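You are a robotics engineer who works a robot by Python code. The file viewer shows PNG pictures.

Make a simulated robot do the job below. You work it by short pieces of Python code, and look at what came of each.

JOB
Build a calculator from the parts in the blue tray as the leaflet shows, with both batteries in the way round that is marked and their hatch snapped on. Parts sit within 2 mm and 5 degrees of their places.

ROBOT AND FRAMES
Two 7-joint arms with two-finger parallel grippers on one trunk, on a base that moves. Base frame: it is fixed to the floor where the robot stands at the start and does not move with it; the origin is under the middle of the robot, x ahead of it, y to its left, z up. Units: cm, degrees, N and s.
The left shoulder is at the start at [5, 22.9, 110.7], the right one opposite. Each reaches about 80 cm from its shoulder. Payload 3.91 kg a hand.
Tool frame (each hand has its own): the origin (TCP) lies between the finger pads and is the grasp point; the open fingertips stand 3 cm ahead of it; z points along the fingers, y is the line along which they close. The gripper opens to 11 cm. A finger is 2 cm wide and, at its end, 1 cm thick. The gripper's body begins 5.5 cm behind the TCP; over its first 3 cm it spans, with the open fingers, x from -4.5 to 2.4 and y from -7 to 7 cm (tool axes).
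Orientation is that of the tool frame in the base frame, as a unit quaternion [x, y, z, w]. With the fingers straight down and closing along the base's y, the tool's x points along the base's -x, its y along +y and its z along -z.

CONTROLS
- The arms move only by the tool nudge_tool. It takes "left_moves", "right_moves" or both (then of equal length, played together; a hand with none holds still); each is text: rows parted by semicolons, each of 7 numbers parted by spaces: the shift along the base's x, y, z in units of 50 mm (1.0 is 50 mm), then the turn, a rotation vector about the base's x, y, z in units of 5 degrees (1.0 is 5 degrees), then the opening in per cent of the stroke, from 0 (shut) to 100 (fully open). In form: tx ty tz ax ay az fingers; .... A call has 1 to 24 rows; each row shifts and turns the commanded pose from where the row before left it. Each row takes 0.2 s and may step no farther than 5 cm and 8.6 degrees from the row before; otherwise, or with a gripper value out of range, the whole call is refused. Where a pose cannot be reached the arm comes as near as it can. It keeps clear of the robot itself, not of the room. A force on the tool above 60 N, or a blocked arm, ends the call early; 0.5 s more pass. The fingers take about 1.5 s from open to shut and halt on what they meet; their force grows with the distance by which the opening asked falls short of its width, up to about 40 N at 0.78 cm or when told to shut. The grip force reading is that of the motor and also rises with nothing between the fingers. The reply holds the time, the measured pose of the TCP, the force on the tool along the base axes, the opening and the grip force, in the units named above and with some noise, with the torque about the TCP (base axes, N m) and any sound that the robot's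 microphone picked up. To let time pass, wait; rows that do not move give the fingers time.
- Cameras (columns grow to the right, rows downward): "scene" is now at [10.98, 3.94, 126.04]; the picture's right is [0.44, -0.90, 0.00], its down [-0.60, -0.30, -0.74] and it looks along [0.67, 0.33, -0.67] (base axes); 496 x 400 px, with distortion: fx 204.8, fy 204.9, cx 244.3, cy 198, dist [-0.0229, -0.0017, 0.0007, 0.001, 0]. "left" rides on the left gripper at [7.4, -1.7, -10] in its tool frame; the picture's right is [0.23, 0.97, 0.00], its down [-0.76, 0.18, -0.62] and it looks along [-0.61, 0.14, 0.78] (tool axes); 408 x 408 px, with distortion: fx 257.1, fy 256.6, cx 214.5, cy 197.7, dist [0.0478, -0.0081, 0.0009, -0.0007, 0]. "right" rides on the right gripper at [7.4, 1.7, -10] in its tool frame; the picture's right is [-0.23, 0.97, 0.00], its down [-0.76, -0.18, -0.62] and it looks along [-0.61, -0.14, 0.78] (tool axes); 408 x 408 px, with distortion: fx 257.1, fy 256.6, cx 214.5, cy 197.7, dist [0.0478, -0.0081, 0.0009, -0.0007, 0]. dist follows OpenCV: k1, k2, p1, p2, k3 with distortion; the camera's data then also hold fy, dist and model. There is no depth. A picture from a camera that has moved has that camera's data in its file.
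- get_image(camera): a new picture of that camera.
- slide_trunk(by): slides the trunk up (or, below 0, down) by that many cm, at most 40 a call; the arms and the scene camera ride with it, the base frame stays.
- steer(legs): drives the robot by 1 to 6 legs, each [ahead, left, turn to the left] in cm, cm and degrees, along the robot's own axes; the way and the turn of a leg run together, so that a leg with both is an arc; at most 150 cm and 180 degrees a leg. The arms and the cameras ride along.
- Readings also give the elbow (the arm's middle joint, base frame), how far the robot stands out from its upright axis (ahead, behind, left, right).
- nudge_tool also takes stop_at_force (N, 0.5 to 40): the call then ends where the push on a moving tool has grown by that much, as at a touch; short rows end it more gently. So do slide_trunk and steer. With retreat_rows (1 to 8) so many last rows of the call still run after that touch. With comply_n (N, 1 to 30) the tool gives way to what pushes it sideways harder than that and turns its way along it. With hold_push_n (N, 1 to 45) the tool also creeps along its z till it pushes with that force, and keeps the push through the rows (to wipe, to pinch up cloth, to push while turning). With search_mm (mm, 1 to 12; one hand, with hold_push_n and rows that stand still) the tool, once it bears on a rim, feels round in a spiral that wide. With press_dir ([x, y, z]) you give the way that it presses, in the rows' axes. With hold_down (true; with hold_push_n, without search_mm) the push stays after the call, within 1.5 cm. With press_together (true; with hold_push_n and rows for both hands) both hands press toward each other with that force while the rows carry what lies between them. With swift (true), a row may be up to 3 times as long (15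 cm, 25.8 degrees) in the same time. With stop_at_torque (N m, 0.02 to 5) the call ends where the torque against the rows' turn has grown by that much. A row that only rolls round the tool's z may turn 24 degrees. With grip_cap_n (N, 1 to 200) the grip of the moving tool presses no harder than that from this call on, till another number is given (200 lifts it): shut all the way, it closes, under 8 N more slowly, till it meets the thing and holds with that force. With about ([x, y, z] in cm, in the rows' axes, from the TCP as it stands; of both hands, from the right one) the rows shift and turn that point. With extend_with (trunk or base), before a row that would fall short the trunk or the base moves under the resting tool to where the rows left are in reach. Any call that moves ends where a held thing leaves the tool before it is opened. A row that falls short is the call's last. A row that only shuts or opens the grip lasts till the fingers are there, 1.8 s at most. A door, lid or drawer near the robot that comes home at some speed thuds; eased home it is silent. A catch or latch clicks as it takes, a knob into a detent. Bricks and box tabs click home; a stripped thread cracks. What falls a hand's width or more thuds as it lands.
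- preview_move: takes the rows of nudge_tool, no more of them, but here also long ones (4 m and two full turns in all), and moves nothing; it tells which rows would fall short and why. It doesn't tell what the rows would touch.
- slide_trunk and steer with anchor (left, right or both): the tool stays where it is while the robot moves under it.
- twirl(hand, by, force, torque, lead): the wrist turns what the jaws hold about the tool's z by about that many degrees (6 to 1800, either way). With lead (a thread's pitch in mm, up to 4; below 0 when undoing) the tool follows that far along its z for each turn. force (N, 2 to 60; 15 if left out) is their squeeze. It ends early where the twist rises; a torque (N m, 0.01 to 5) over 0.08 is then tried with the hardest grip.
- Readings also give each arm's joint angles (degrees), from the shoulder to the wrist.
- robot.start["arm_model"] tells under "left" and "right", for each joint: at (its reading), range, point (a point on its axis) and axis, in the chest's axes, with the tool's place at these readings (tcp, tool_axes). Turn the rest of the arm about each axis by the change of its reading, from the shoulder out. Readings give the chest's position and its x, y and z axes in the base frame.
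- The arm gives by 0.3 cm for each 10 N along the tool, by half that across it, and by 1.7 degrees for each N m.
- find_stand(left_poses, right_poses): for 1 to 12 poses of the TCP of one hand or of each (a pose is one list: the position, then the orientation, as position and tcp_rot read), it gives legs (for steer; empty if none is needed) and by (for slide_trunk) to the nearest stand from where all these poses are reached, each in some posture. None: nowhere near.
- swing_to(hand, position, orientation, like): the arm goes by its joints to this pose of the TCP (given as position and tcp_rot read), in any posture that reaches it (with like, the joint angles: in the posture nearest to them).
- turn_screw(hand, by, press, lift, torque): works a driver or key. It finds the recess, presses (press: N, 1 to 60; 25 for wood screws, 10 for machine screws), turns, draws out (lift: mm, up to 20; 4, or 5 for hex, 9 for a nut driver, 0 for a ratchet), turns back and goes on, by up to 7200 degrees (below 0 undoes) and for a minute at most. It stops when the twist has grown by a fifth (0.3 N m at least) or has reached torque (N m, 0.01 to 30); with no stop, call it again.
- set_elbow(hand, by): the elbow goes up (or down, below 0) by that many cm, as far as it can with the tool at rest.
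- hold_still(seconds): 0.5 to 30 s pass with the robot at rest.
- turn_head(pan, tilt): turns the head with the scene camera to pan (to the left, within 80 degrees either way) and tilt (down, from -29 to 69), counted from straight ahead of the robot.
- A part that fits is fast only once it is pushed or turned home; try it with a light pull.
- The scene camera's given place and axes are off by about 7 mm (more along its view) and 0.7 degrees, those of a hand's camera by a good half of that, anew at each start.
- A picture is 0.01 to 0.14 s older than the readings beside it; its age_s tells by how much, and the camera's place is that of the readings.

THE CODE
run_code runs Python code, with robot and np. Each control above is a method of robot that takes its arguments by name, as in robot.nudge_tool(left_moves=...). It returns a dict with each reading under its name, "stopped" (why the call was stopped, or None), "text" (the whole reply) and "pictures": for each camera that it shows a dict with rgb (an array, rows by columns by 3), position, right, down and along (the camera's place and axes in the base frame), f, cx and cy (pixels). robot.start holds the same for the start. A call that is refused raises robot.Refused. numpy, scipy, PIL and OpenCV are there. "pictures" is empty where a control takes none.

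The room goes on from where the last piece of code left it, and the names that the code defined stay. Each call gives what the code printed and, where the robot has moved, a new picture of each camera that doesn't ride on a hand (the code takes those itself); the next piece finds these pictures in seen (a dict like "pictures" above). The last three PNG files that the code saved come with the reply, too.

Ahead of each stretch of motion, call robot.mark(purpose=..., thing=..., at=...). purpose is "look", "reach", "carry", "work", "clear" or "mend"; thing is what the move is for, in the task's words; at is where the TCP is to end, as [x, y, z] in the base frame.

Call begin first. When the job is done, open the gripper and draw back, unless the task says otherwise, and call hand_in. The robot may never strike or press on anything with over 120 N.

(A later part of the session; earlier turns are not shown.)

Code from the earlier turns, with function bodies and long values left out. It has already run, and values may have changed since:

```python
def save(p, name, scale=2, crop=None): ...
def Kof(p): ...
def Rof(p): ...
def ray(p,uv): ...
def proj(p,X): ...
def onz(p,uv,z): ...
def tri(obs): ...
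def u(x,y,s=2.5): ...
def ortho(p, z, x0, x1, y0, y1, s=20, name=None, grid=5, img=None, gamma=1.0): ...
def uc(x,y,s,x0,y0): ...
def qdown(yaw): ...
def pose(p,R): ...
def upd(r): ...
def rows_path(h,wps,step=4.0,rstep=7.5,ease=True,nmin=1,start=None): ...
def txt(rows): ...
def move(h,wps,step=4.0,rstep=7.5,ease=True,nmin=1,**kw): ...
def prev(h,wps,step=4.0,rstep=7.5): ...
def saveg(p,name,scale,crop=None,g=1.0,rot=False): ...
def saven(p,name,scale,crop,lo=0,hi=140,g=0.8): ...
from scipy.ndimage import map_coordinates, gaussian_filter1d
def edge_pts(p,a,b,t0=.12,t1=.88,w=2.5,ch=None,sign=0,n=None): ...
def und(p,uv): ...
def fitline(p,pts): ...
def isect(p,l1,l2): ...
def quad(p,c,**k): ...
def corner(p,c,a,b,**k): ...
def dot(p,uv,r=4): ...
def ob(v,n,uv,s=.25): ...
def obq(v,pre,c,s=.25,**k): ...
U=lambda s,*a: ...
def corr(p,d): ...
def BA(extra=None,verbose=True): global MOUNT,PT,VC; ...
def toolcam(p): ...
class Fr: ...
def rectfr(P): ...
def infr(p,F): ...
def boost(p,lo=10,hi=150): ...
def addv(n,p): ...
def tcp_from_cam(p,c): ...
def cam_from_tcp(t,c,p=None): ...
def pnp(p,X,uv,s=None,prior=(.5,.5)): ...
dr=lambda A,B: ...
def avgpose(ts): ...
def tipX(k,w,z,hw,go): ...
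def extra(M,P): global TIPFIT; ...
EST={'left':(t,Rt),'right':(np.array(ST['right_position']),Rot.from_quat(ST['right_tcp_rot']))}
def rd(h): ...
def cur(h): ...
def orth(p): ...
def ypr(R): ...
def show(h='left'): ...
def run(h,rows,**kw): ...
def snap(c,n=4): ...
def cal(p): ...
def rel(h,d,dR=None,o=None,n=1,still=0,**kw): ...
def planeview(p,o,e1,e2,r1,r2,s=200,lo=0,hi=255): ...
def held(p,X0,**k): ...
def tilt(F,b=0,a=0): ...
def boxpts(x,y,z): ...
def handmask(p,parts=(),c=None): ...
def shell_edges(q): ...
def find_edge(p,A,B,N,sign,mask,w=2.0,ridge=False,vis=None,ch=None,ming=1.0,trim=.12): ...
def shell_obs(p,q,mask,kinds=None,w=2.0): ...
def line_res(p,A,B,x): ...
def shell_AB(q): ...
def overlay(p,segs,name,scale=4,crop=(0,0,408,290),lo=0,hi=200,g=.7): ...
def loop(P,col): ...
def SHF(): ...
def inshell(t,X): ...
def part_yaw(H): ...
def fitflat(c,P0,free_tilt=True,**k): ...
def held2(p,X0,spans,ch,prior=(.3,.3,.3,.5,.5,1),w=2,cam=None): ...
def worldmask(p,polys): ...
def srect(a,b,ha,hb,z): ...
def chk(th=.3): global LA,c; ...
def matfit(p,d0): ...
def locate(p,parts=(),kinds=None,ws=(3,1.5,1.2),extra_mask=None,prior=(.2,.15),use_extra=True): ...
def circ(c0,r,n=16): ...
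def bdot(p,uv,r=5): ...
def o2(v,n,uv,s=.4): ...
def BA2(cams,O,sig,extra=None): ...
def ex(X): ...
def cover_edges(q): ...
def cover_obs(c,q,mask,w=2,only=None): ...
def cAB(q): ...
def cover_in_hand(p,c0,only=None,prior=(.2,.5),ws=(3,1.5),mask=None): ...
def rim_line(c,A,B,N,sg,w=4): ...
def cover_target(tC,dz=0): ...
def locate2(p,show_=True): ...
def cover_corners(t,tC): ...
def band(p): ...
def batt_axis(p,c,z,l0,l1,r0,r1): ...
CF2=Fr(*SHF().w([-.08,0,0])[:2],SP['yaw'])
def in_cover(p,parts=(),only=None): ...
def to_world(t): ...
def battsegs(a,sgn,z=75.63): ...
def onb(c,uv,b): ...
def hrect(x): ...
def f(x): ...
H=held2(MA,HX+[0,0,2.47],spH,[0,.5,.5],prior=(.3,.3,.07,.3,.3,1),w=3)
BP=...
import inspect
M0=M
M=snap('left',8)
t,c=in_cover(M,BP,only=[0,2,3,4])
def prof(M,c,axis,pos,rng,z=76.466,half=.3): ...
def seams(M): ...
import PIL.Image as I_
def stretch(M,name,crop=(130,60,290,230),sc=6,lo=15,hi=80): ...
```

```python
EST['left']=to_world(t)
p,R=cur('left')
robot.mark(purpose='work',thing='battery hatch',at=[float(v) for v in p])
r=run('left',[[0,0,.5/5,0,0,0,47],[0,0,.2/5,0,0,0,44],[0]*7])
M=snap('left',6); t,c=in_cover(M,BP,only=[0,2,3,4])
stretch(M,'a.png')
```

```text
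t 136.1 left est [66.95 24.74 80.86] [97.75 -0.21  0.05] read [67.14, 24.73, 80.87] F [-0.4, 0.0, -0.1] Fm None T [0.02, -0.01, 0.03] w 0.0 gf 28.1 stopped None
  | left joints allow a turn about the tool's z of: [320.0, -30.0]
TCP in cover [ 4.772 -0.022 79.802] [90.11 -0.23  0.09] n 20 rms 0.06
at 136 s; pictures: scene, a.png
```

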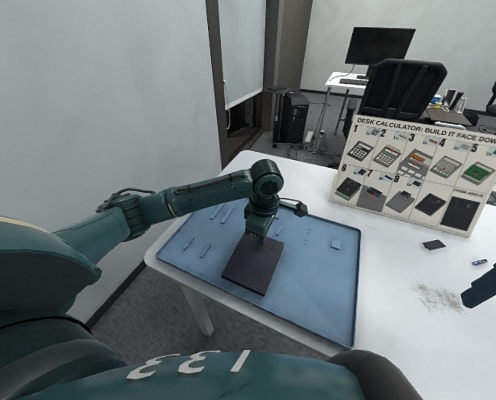

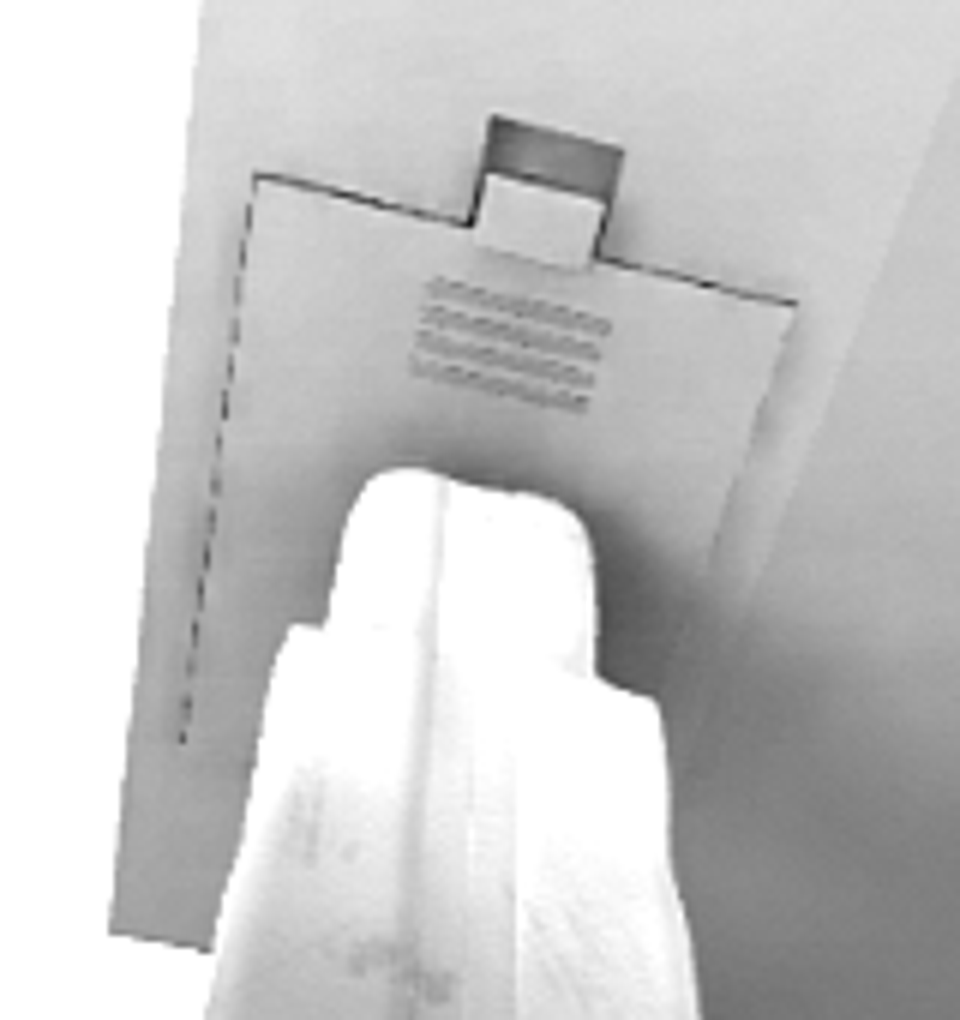

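```python
Mpre=M
r=rel('left',[0,0,-1.6],n=13,stop_at_force=18)
print(r['text'][:900])
M=snap('left',6); t,c=seams(M)
stretch(M,'a.png')
```

```text
t 139.6 left est [67.03 24.78 80.19] [97.68 -0.14  0.05] read [67.09, 24.83, 80.18] F [0.1, 0.6, 2.9] Fm None T [0.0, -0.02, 0.0] w 0.0 gf 31.3 stopped stopped in row 13 (left hand): the force on the tool changed by as much as was asked; the commanded pose now lies on the row's line, as far along as the tool got
  | left joints allow a turn about the tool's z of: [320.0, -30.0]
  | heard: snap
  | stopped in row 13 (left hand): the force on the tool changed by as much as was asked; the commanded pose now lies on the row's line, as far along as the tool got
clock: 139.6
left_position: [67.09, 24.83, 80.18]
left_tcp_rot: [0.753, -0.658, -0.001, 0.0]
left_force: [0.1, 0.6, 2.9]
left_torque: [0.0, -0.02, 0.0]
left_grip_width: 0.0
left_gripper_force: 31.3
left_joint angles: [50.0, 33.3, -58.9, 101.3, 58.6, -101.5, 146.4]
left_elbow: [46.07, 45.62, 94.07]
right_position: [63.66, -17.05, 97.11]
right_tcp_rot: [-0.061, 0.998, -0.001, 0.0]
right_force: [-0.5, -0.2, 0.0]
right_torque: [0.01, -0.03, 0.0]
right_grip_width: 11.02
right_gripper_force: 0.0
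right_joint angles: [86.6, 65.9, -74.9, 125.2, -84.1, 100.6, -120.3]
right_elbow: [50.24, -43.43, 110.29]
left joints allow a turn about the tool's z of: [320.0, -30.0]
trunk travel left (down, up): [-32.7, 17.6]
robot x, y, heading: [24.28, 4.59, 7.0]
stands out: [50.0, 29.5, 45.6, 56.9]
chest position: [24.75, 4.51, 110.69]
chest axes: [[0.9928, 0.1201, 0.0002], [-0.1201, 0.9928, 0.0], [-0.0002, -0.0
TCP in cover [ 4.786  0.01  79.086] [90.12 -0.16  0.02] n 19 rms 0.06
cam [ 5.95 -6.94 88.97]
+a near 6.81 .. 7.41 [69 69 68 68 68 68 68 67 63 56 58 65 68 69 69 70 70 70 70 70 70]
+a far 6.81 .. 7.41 [58 58 58 58 58 58 59 58 53 48 51 56 59 59 60 60 60 61 61 61 61]
-a near 2.12 .. 2.72 [68 67 67 67 67 66 66 66 66 63 53 47 53 62 65 66 66 66 66 66 66]
-a far 2.12 .. 2.72 [58 60 63 65 67 68 70 72 74 76 77 78 80 83 85 85 86 86 86 86 86]
tab end +a -3.23 .. -2.63 [69 69 69 69 69 69 69 69 70 62 45 46 63 69 69 68 68 68 68 68 68]
tab end -a -3.23 .. -2.63 [68 68 68 68 67 67 67 68 68 61 48 50 63 68 67 67 66 67 67 67 66]
far end 2.63 .. 3.23 [79 79 79 79 78 78 78 78 78 77 77 77 77 77 77 77 76 76 76 76 76]
at 140 s; pictures: scene, a.png
```

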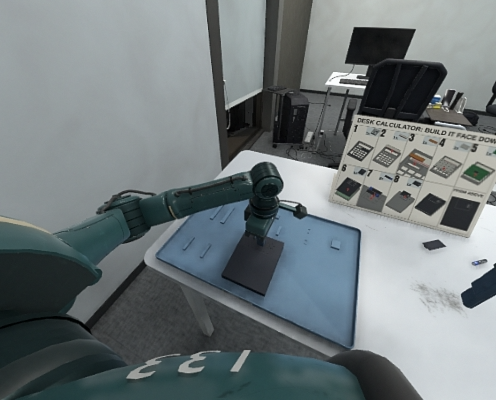

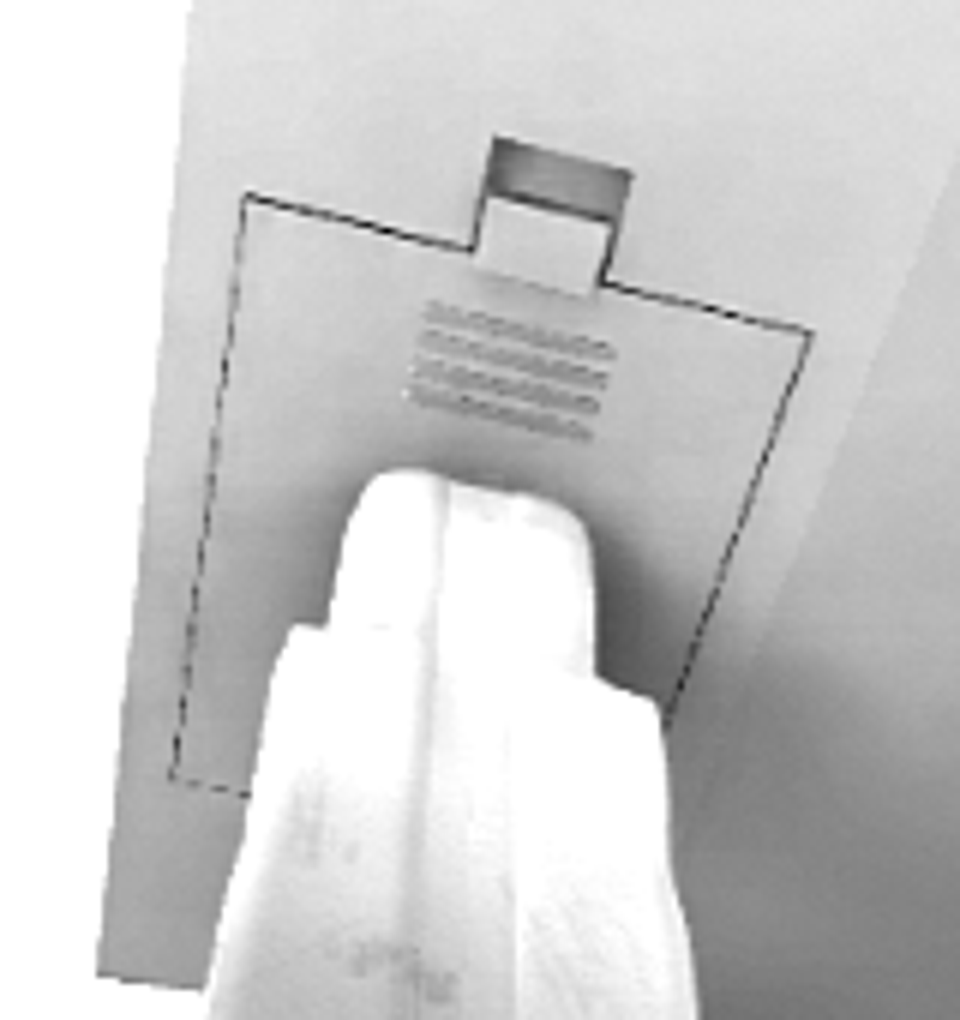

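```python
p,R=cur('left')
e=p+CF2.R.apply([-5,1,15])
robot.mark(purpose='clear',thing='calculator',at=[float(v) for v in e])
r=move('left',[(p+[0,0,3],None,10),(e,None,100)],step=2.5,grip_cap_n=200)
M=snap('left',8)
saveg(M,'a.png',3,(50,0,408,300),.7)
stretch(M,'b.png',crop=(120,0,320,170),sc=5,hi=100)
S=snap('scene',8); saveg(S,'c.png',3,(130,130,496,370),.8)
```

```text
t 141.6 left est [62.   25.11 95.14] [97.7  -0.05  0.1 ] read [62.09, 25.21, 95.07] F [-0.1, 0.6, -0.6] Fm None T [0.0, -0.03, 0.01] w 10.97 gf 0.0 stopped None
  | left joints allow a turn about the tool's z of: [330.0, -10.0]
at 142 s; pictures: scene, a.png, b.png, c.png
```

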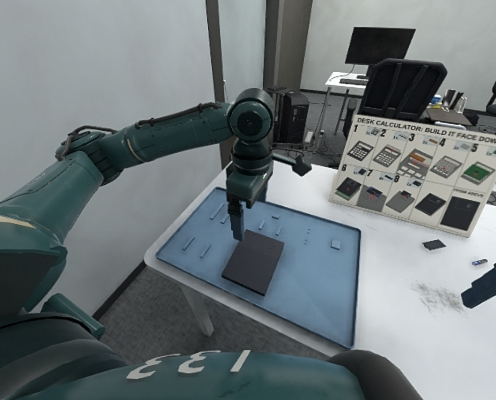

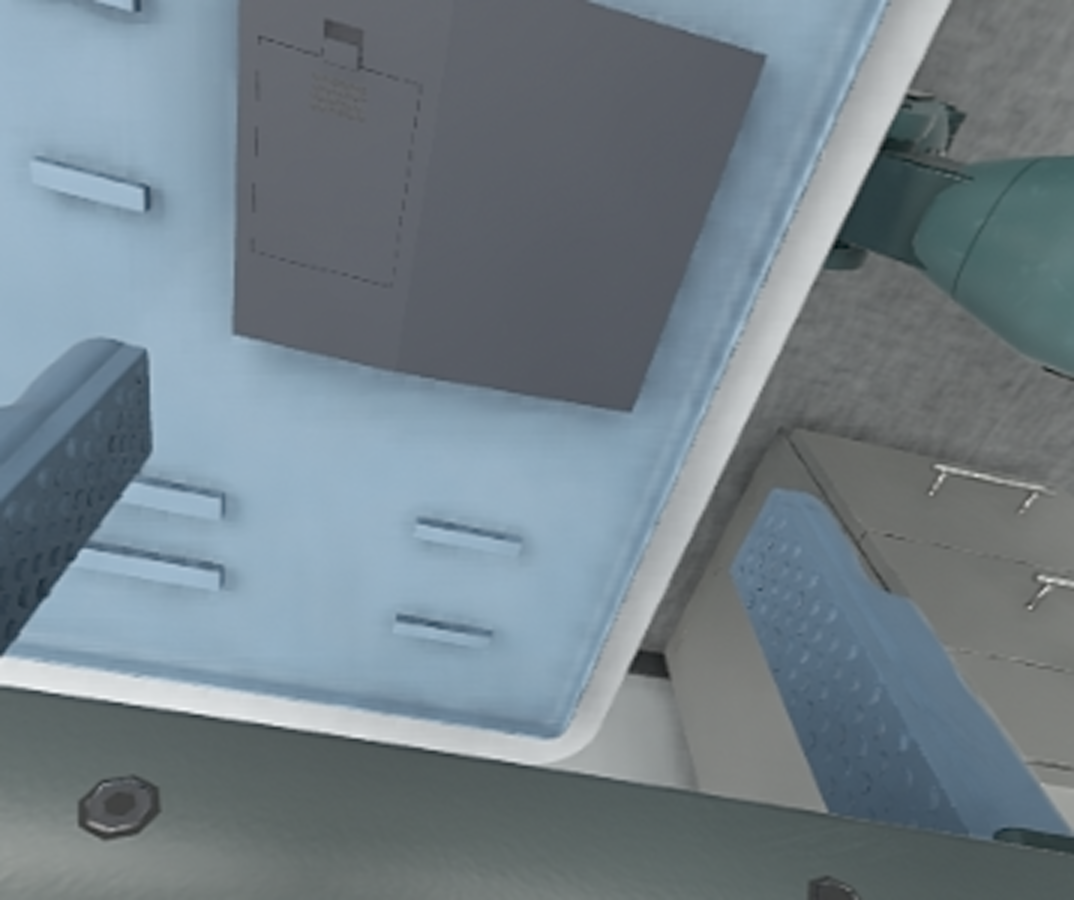

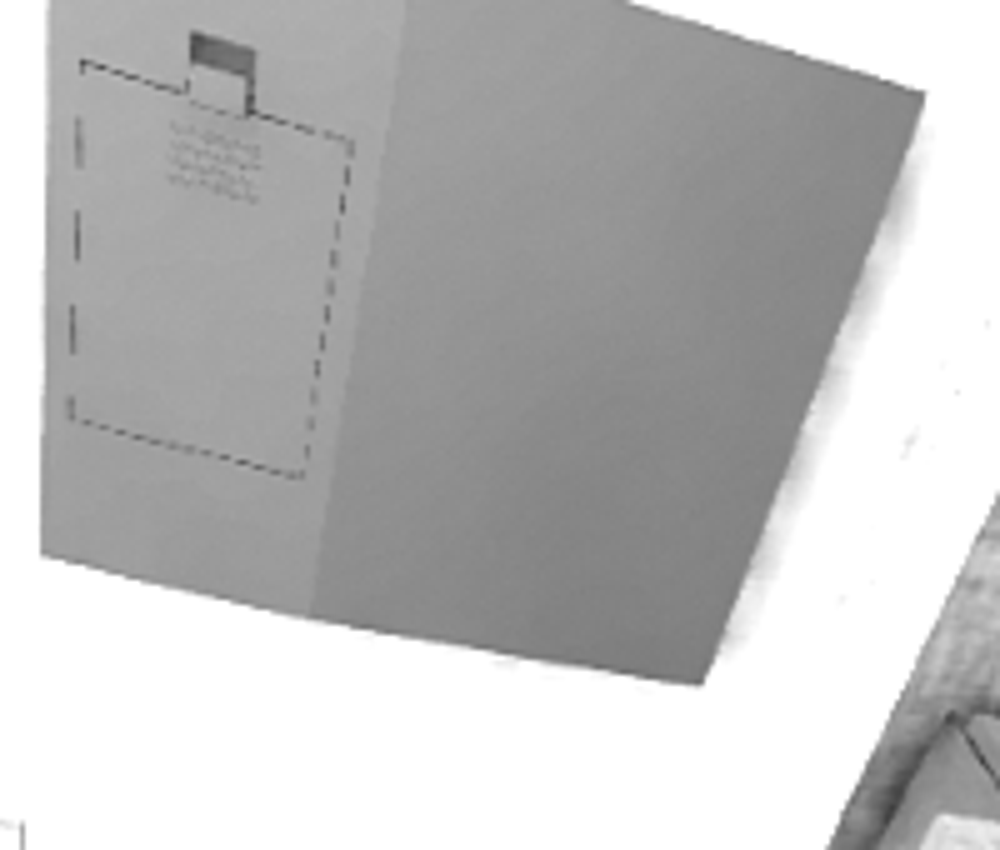

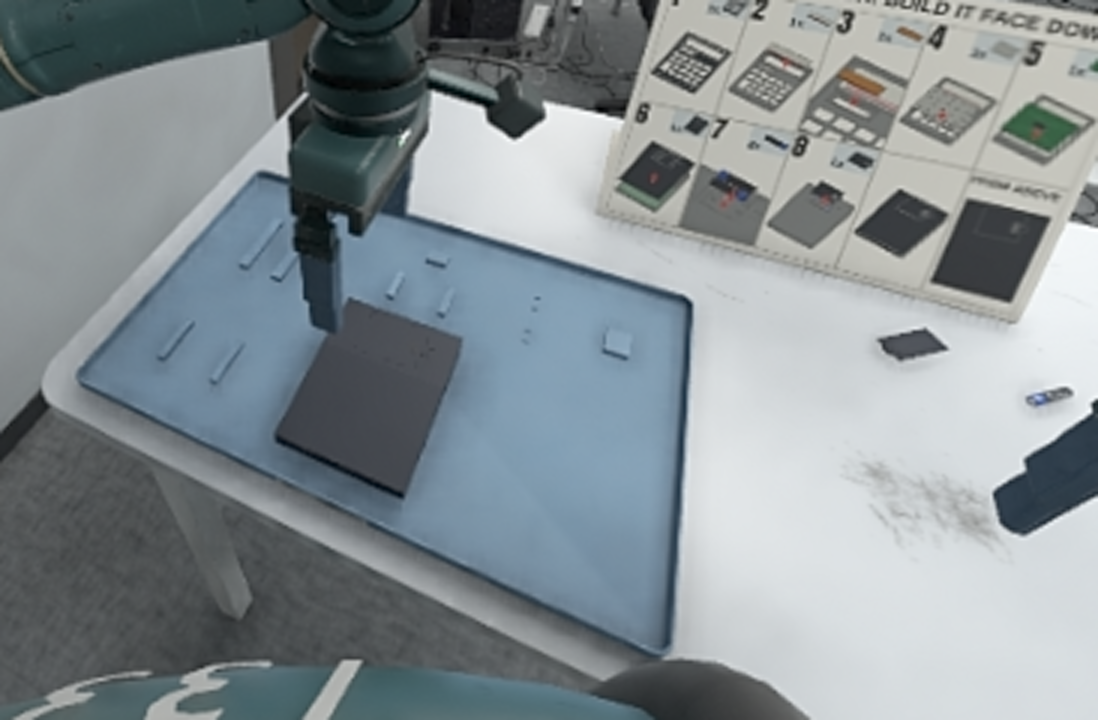

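Request:
hand_in()

```text
Handed in.
```

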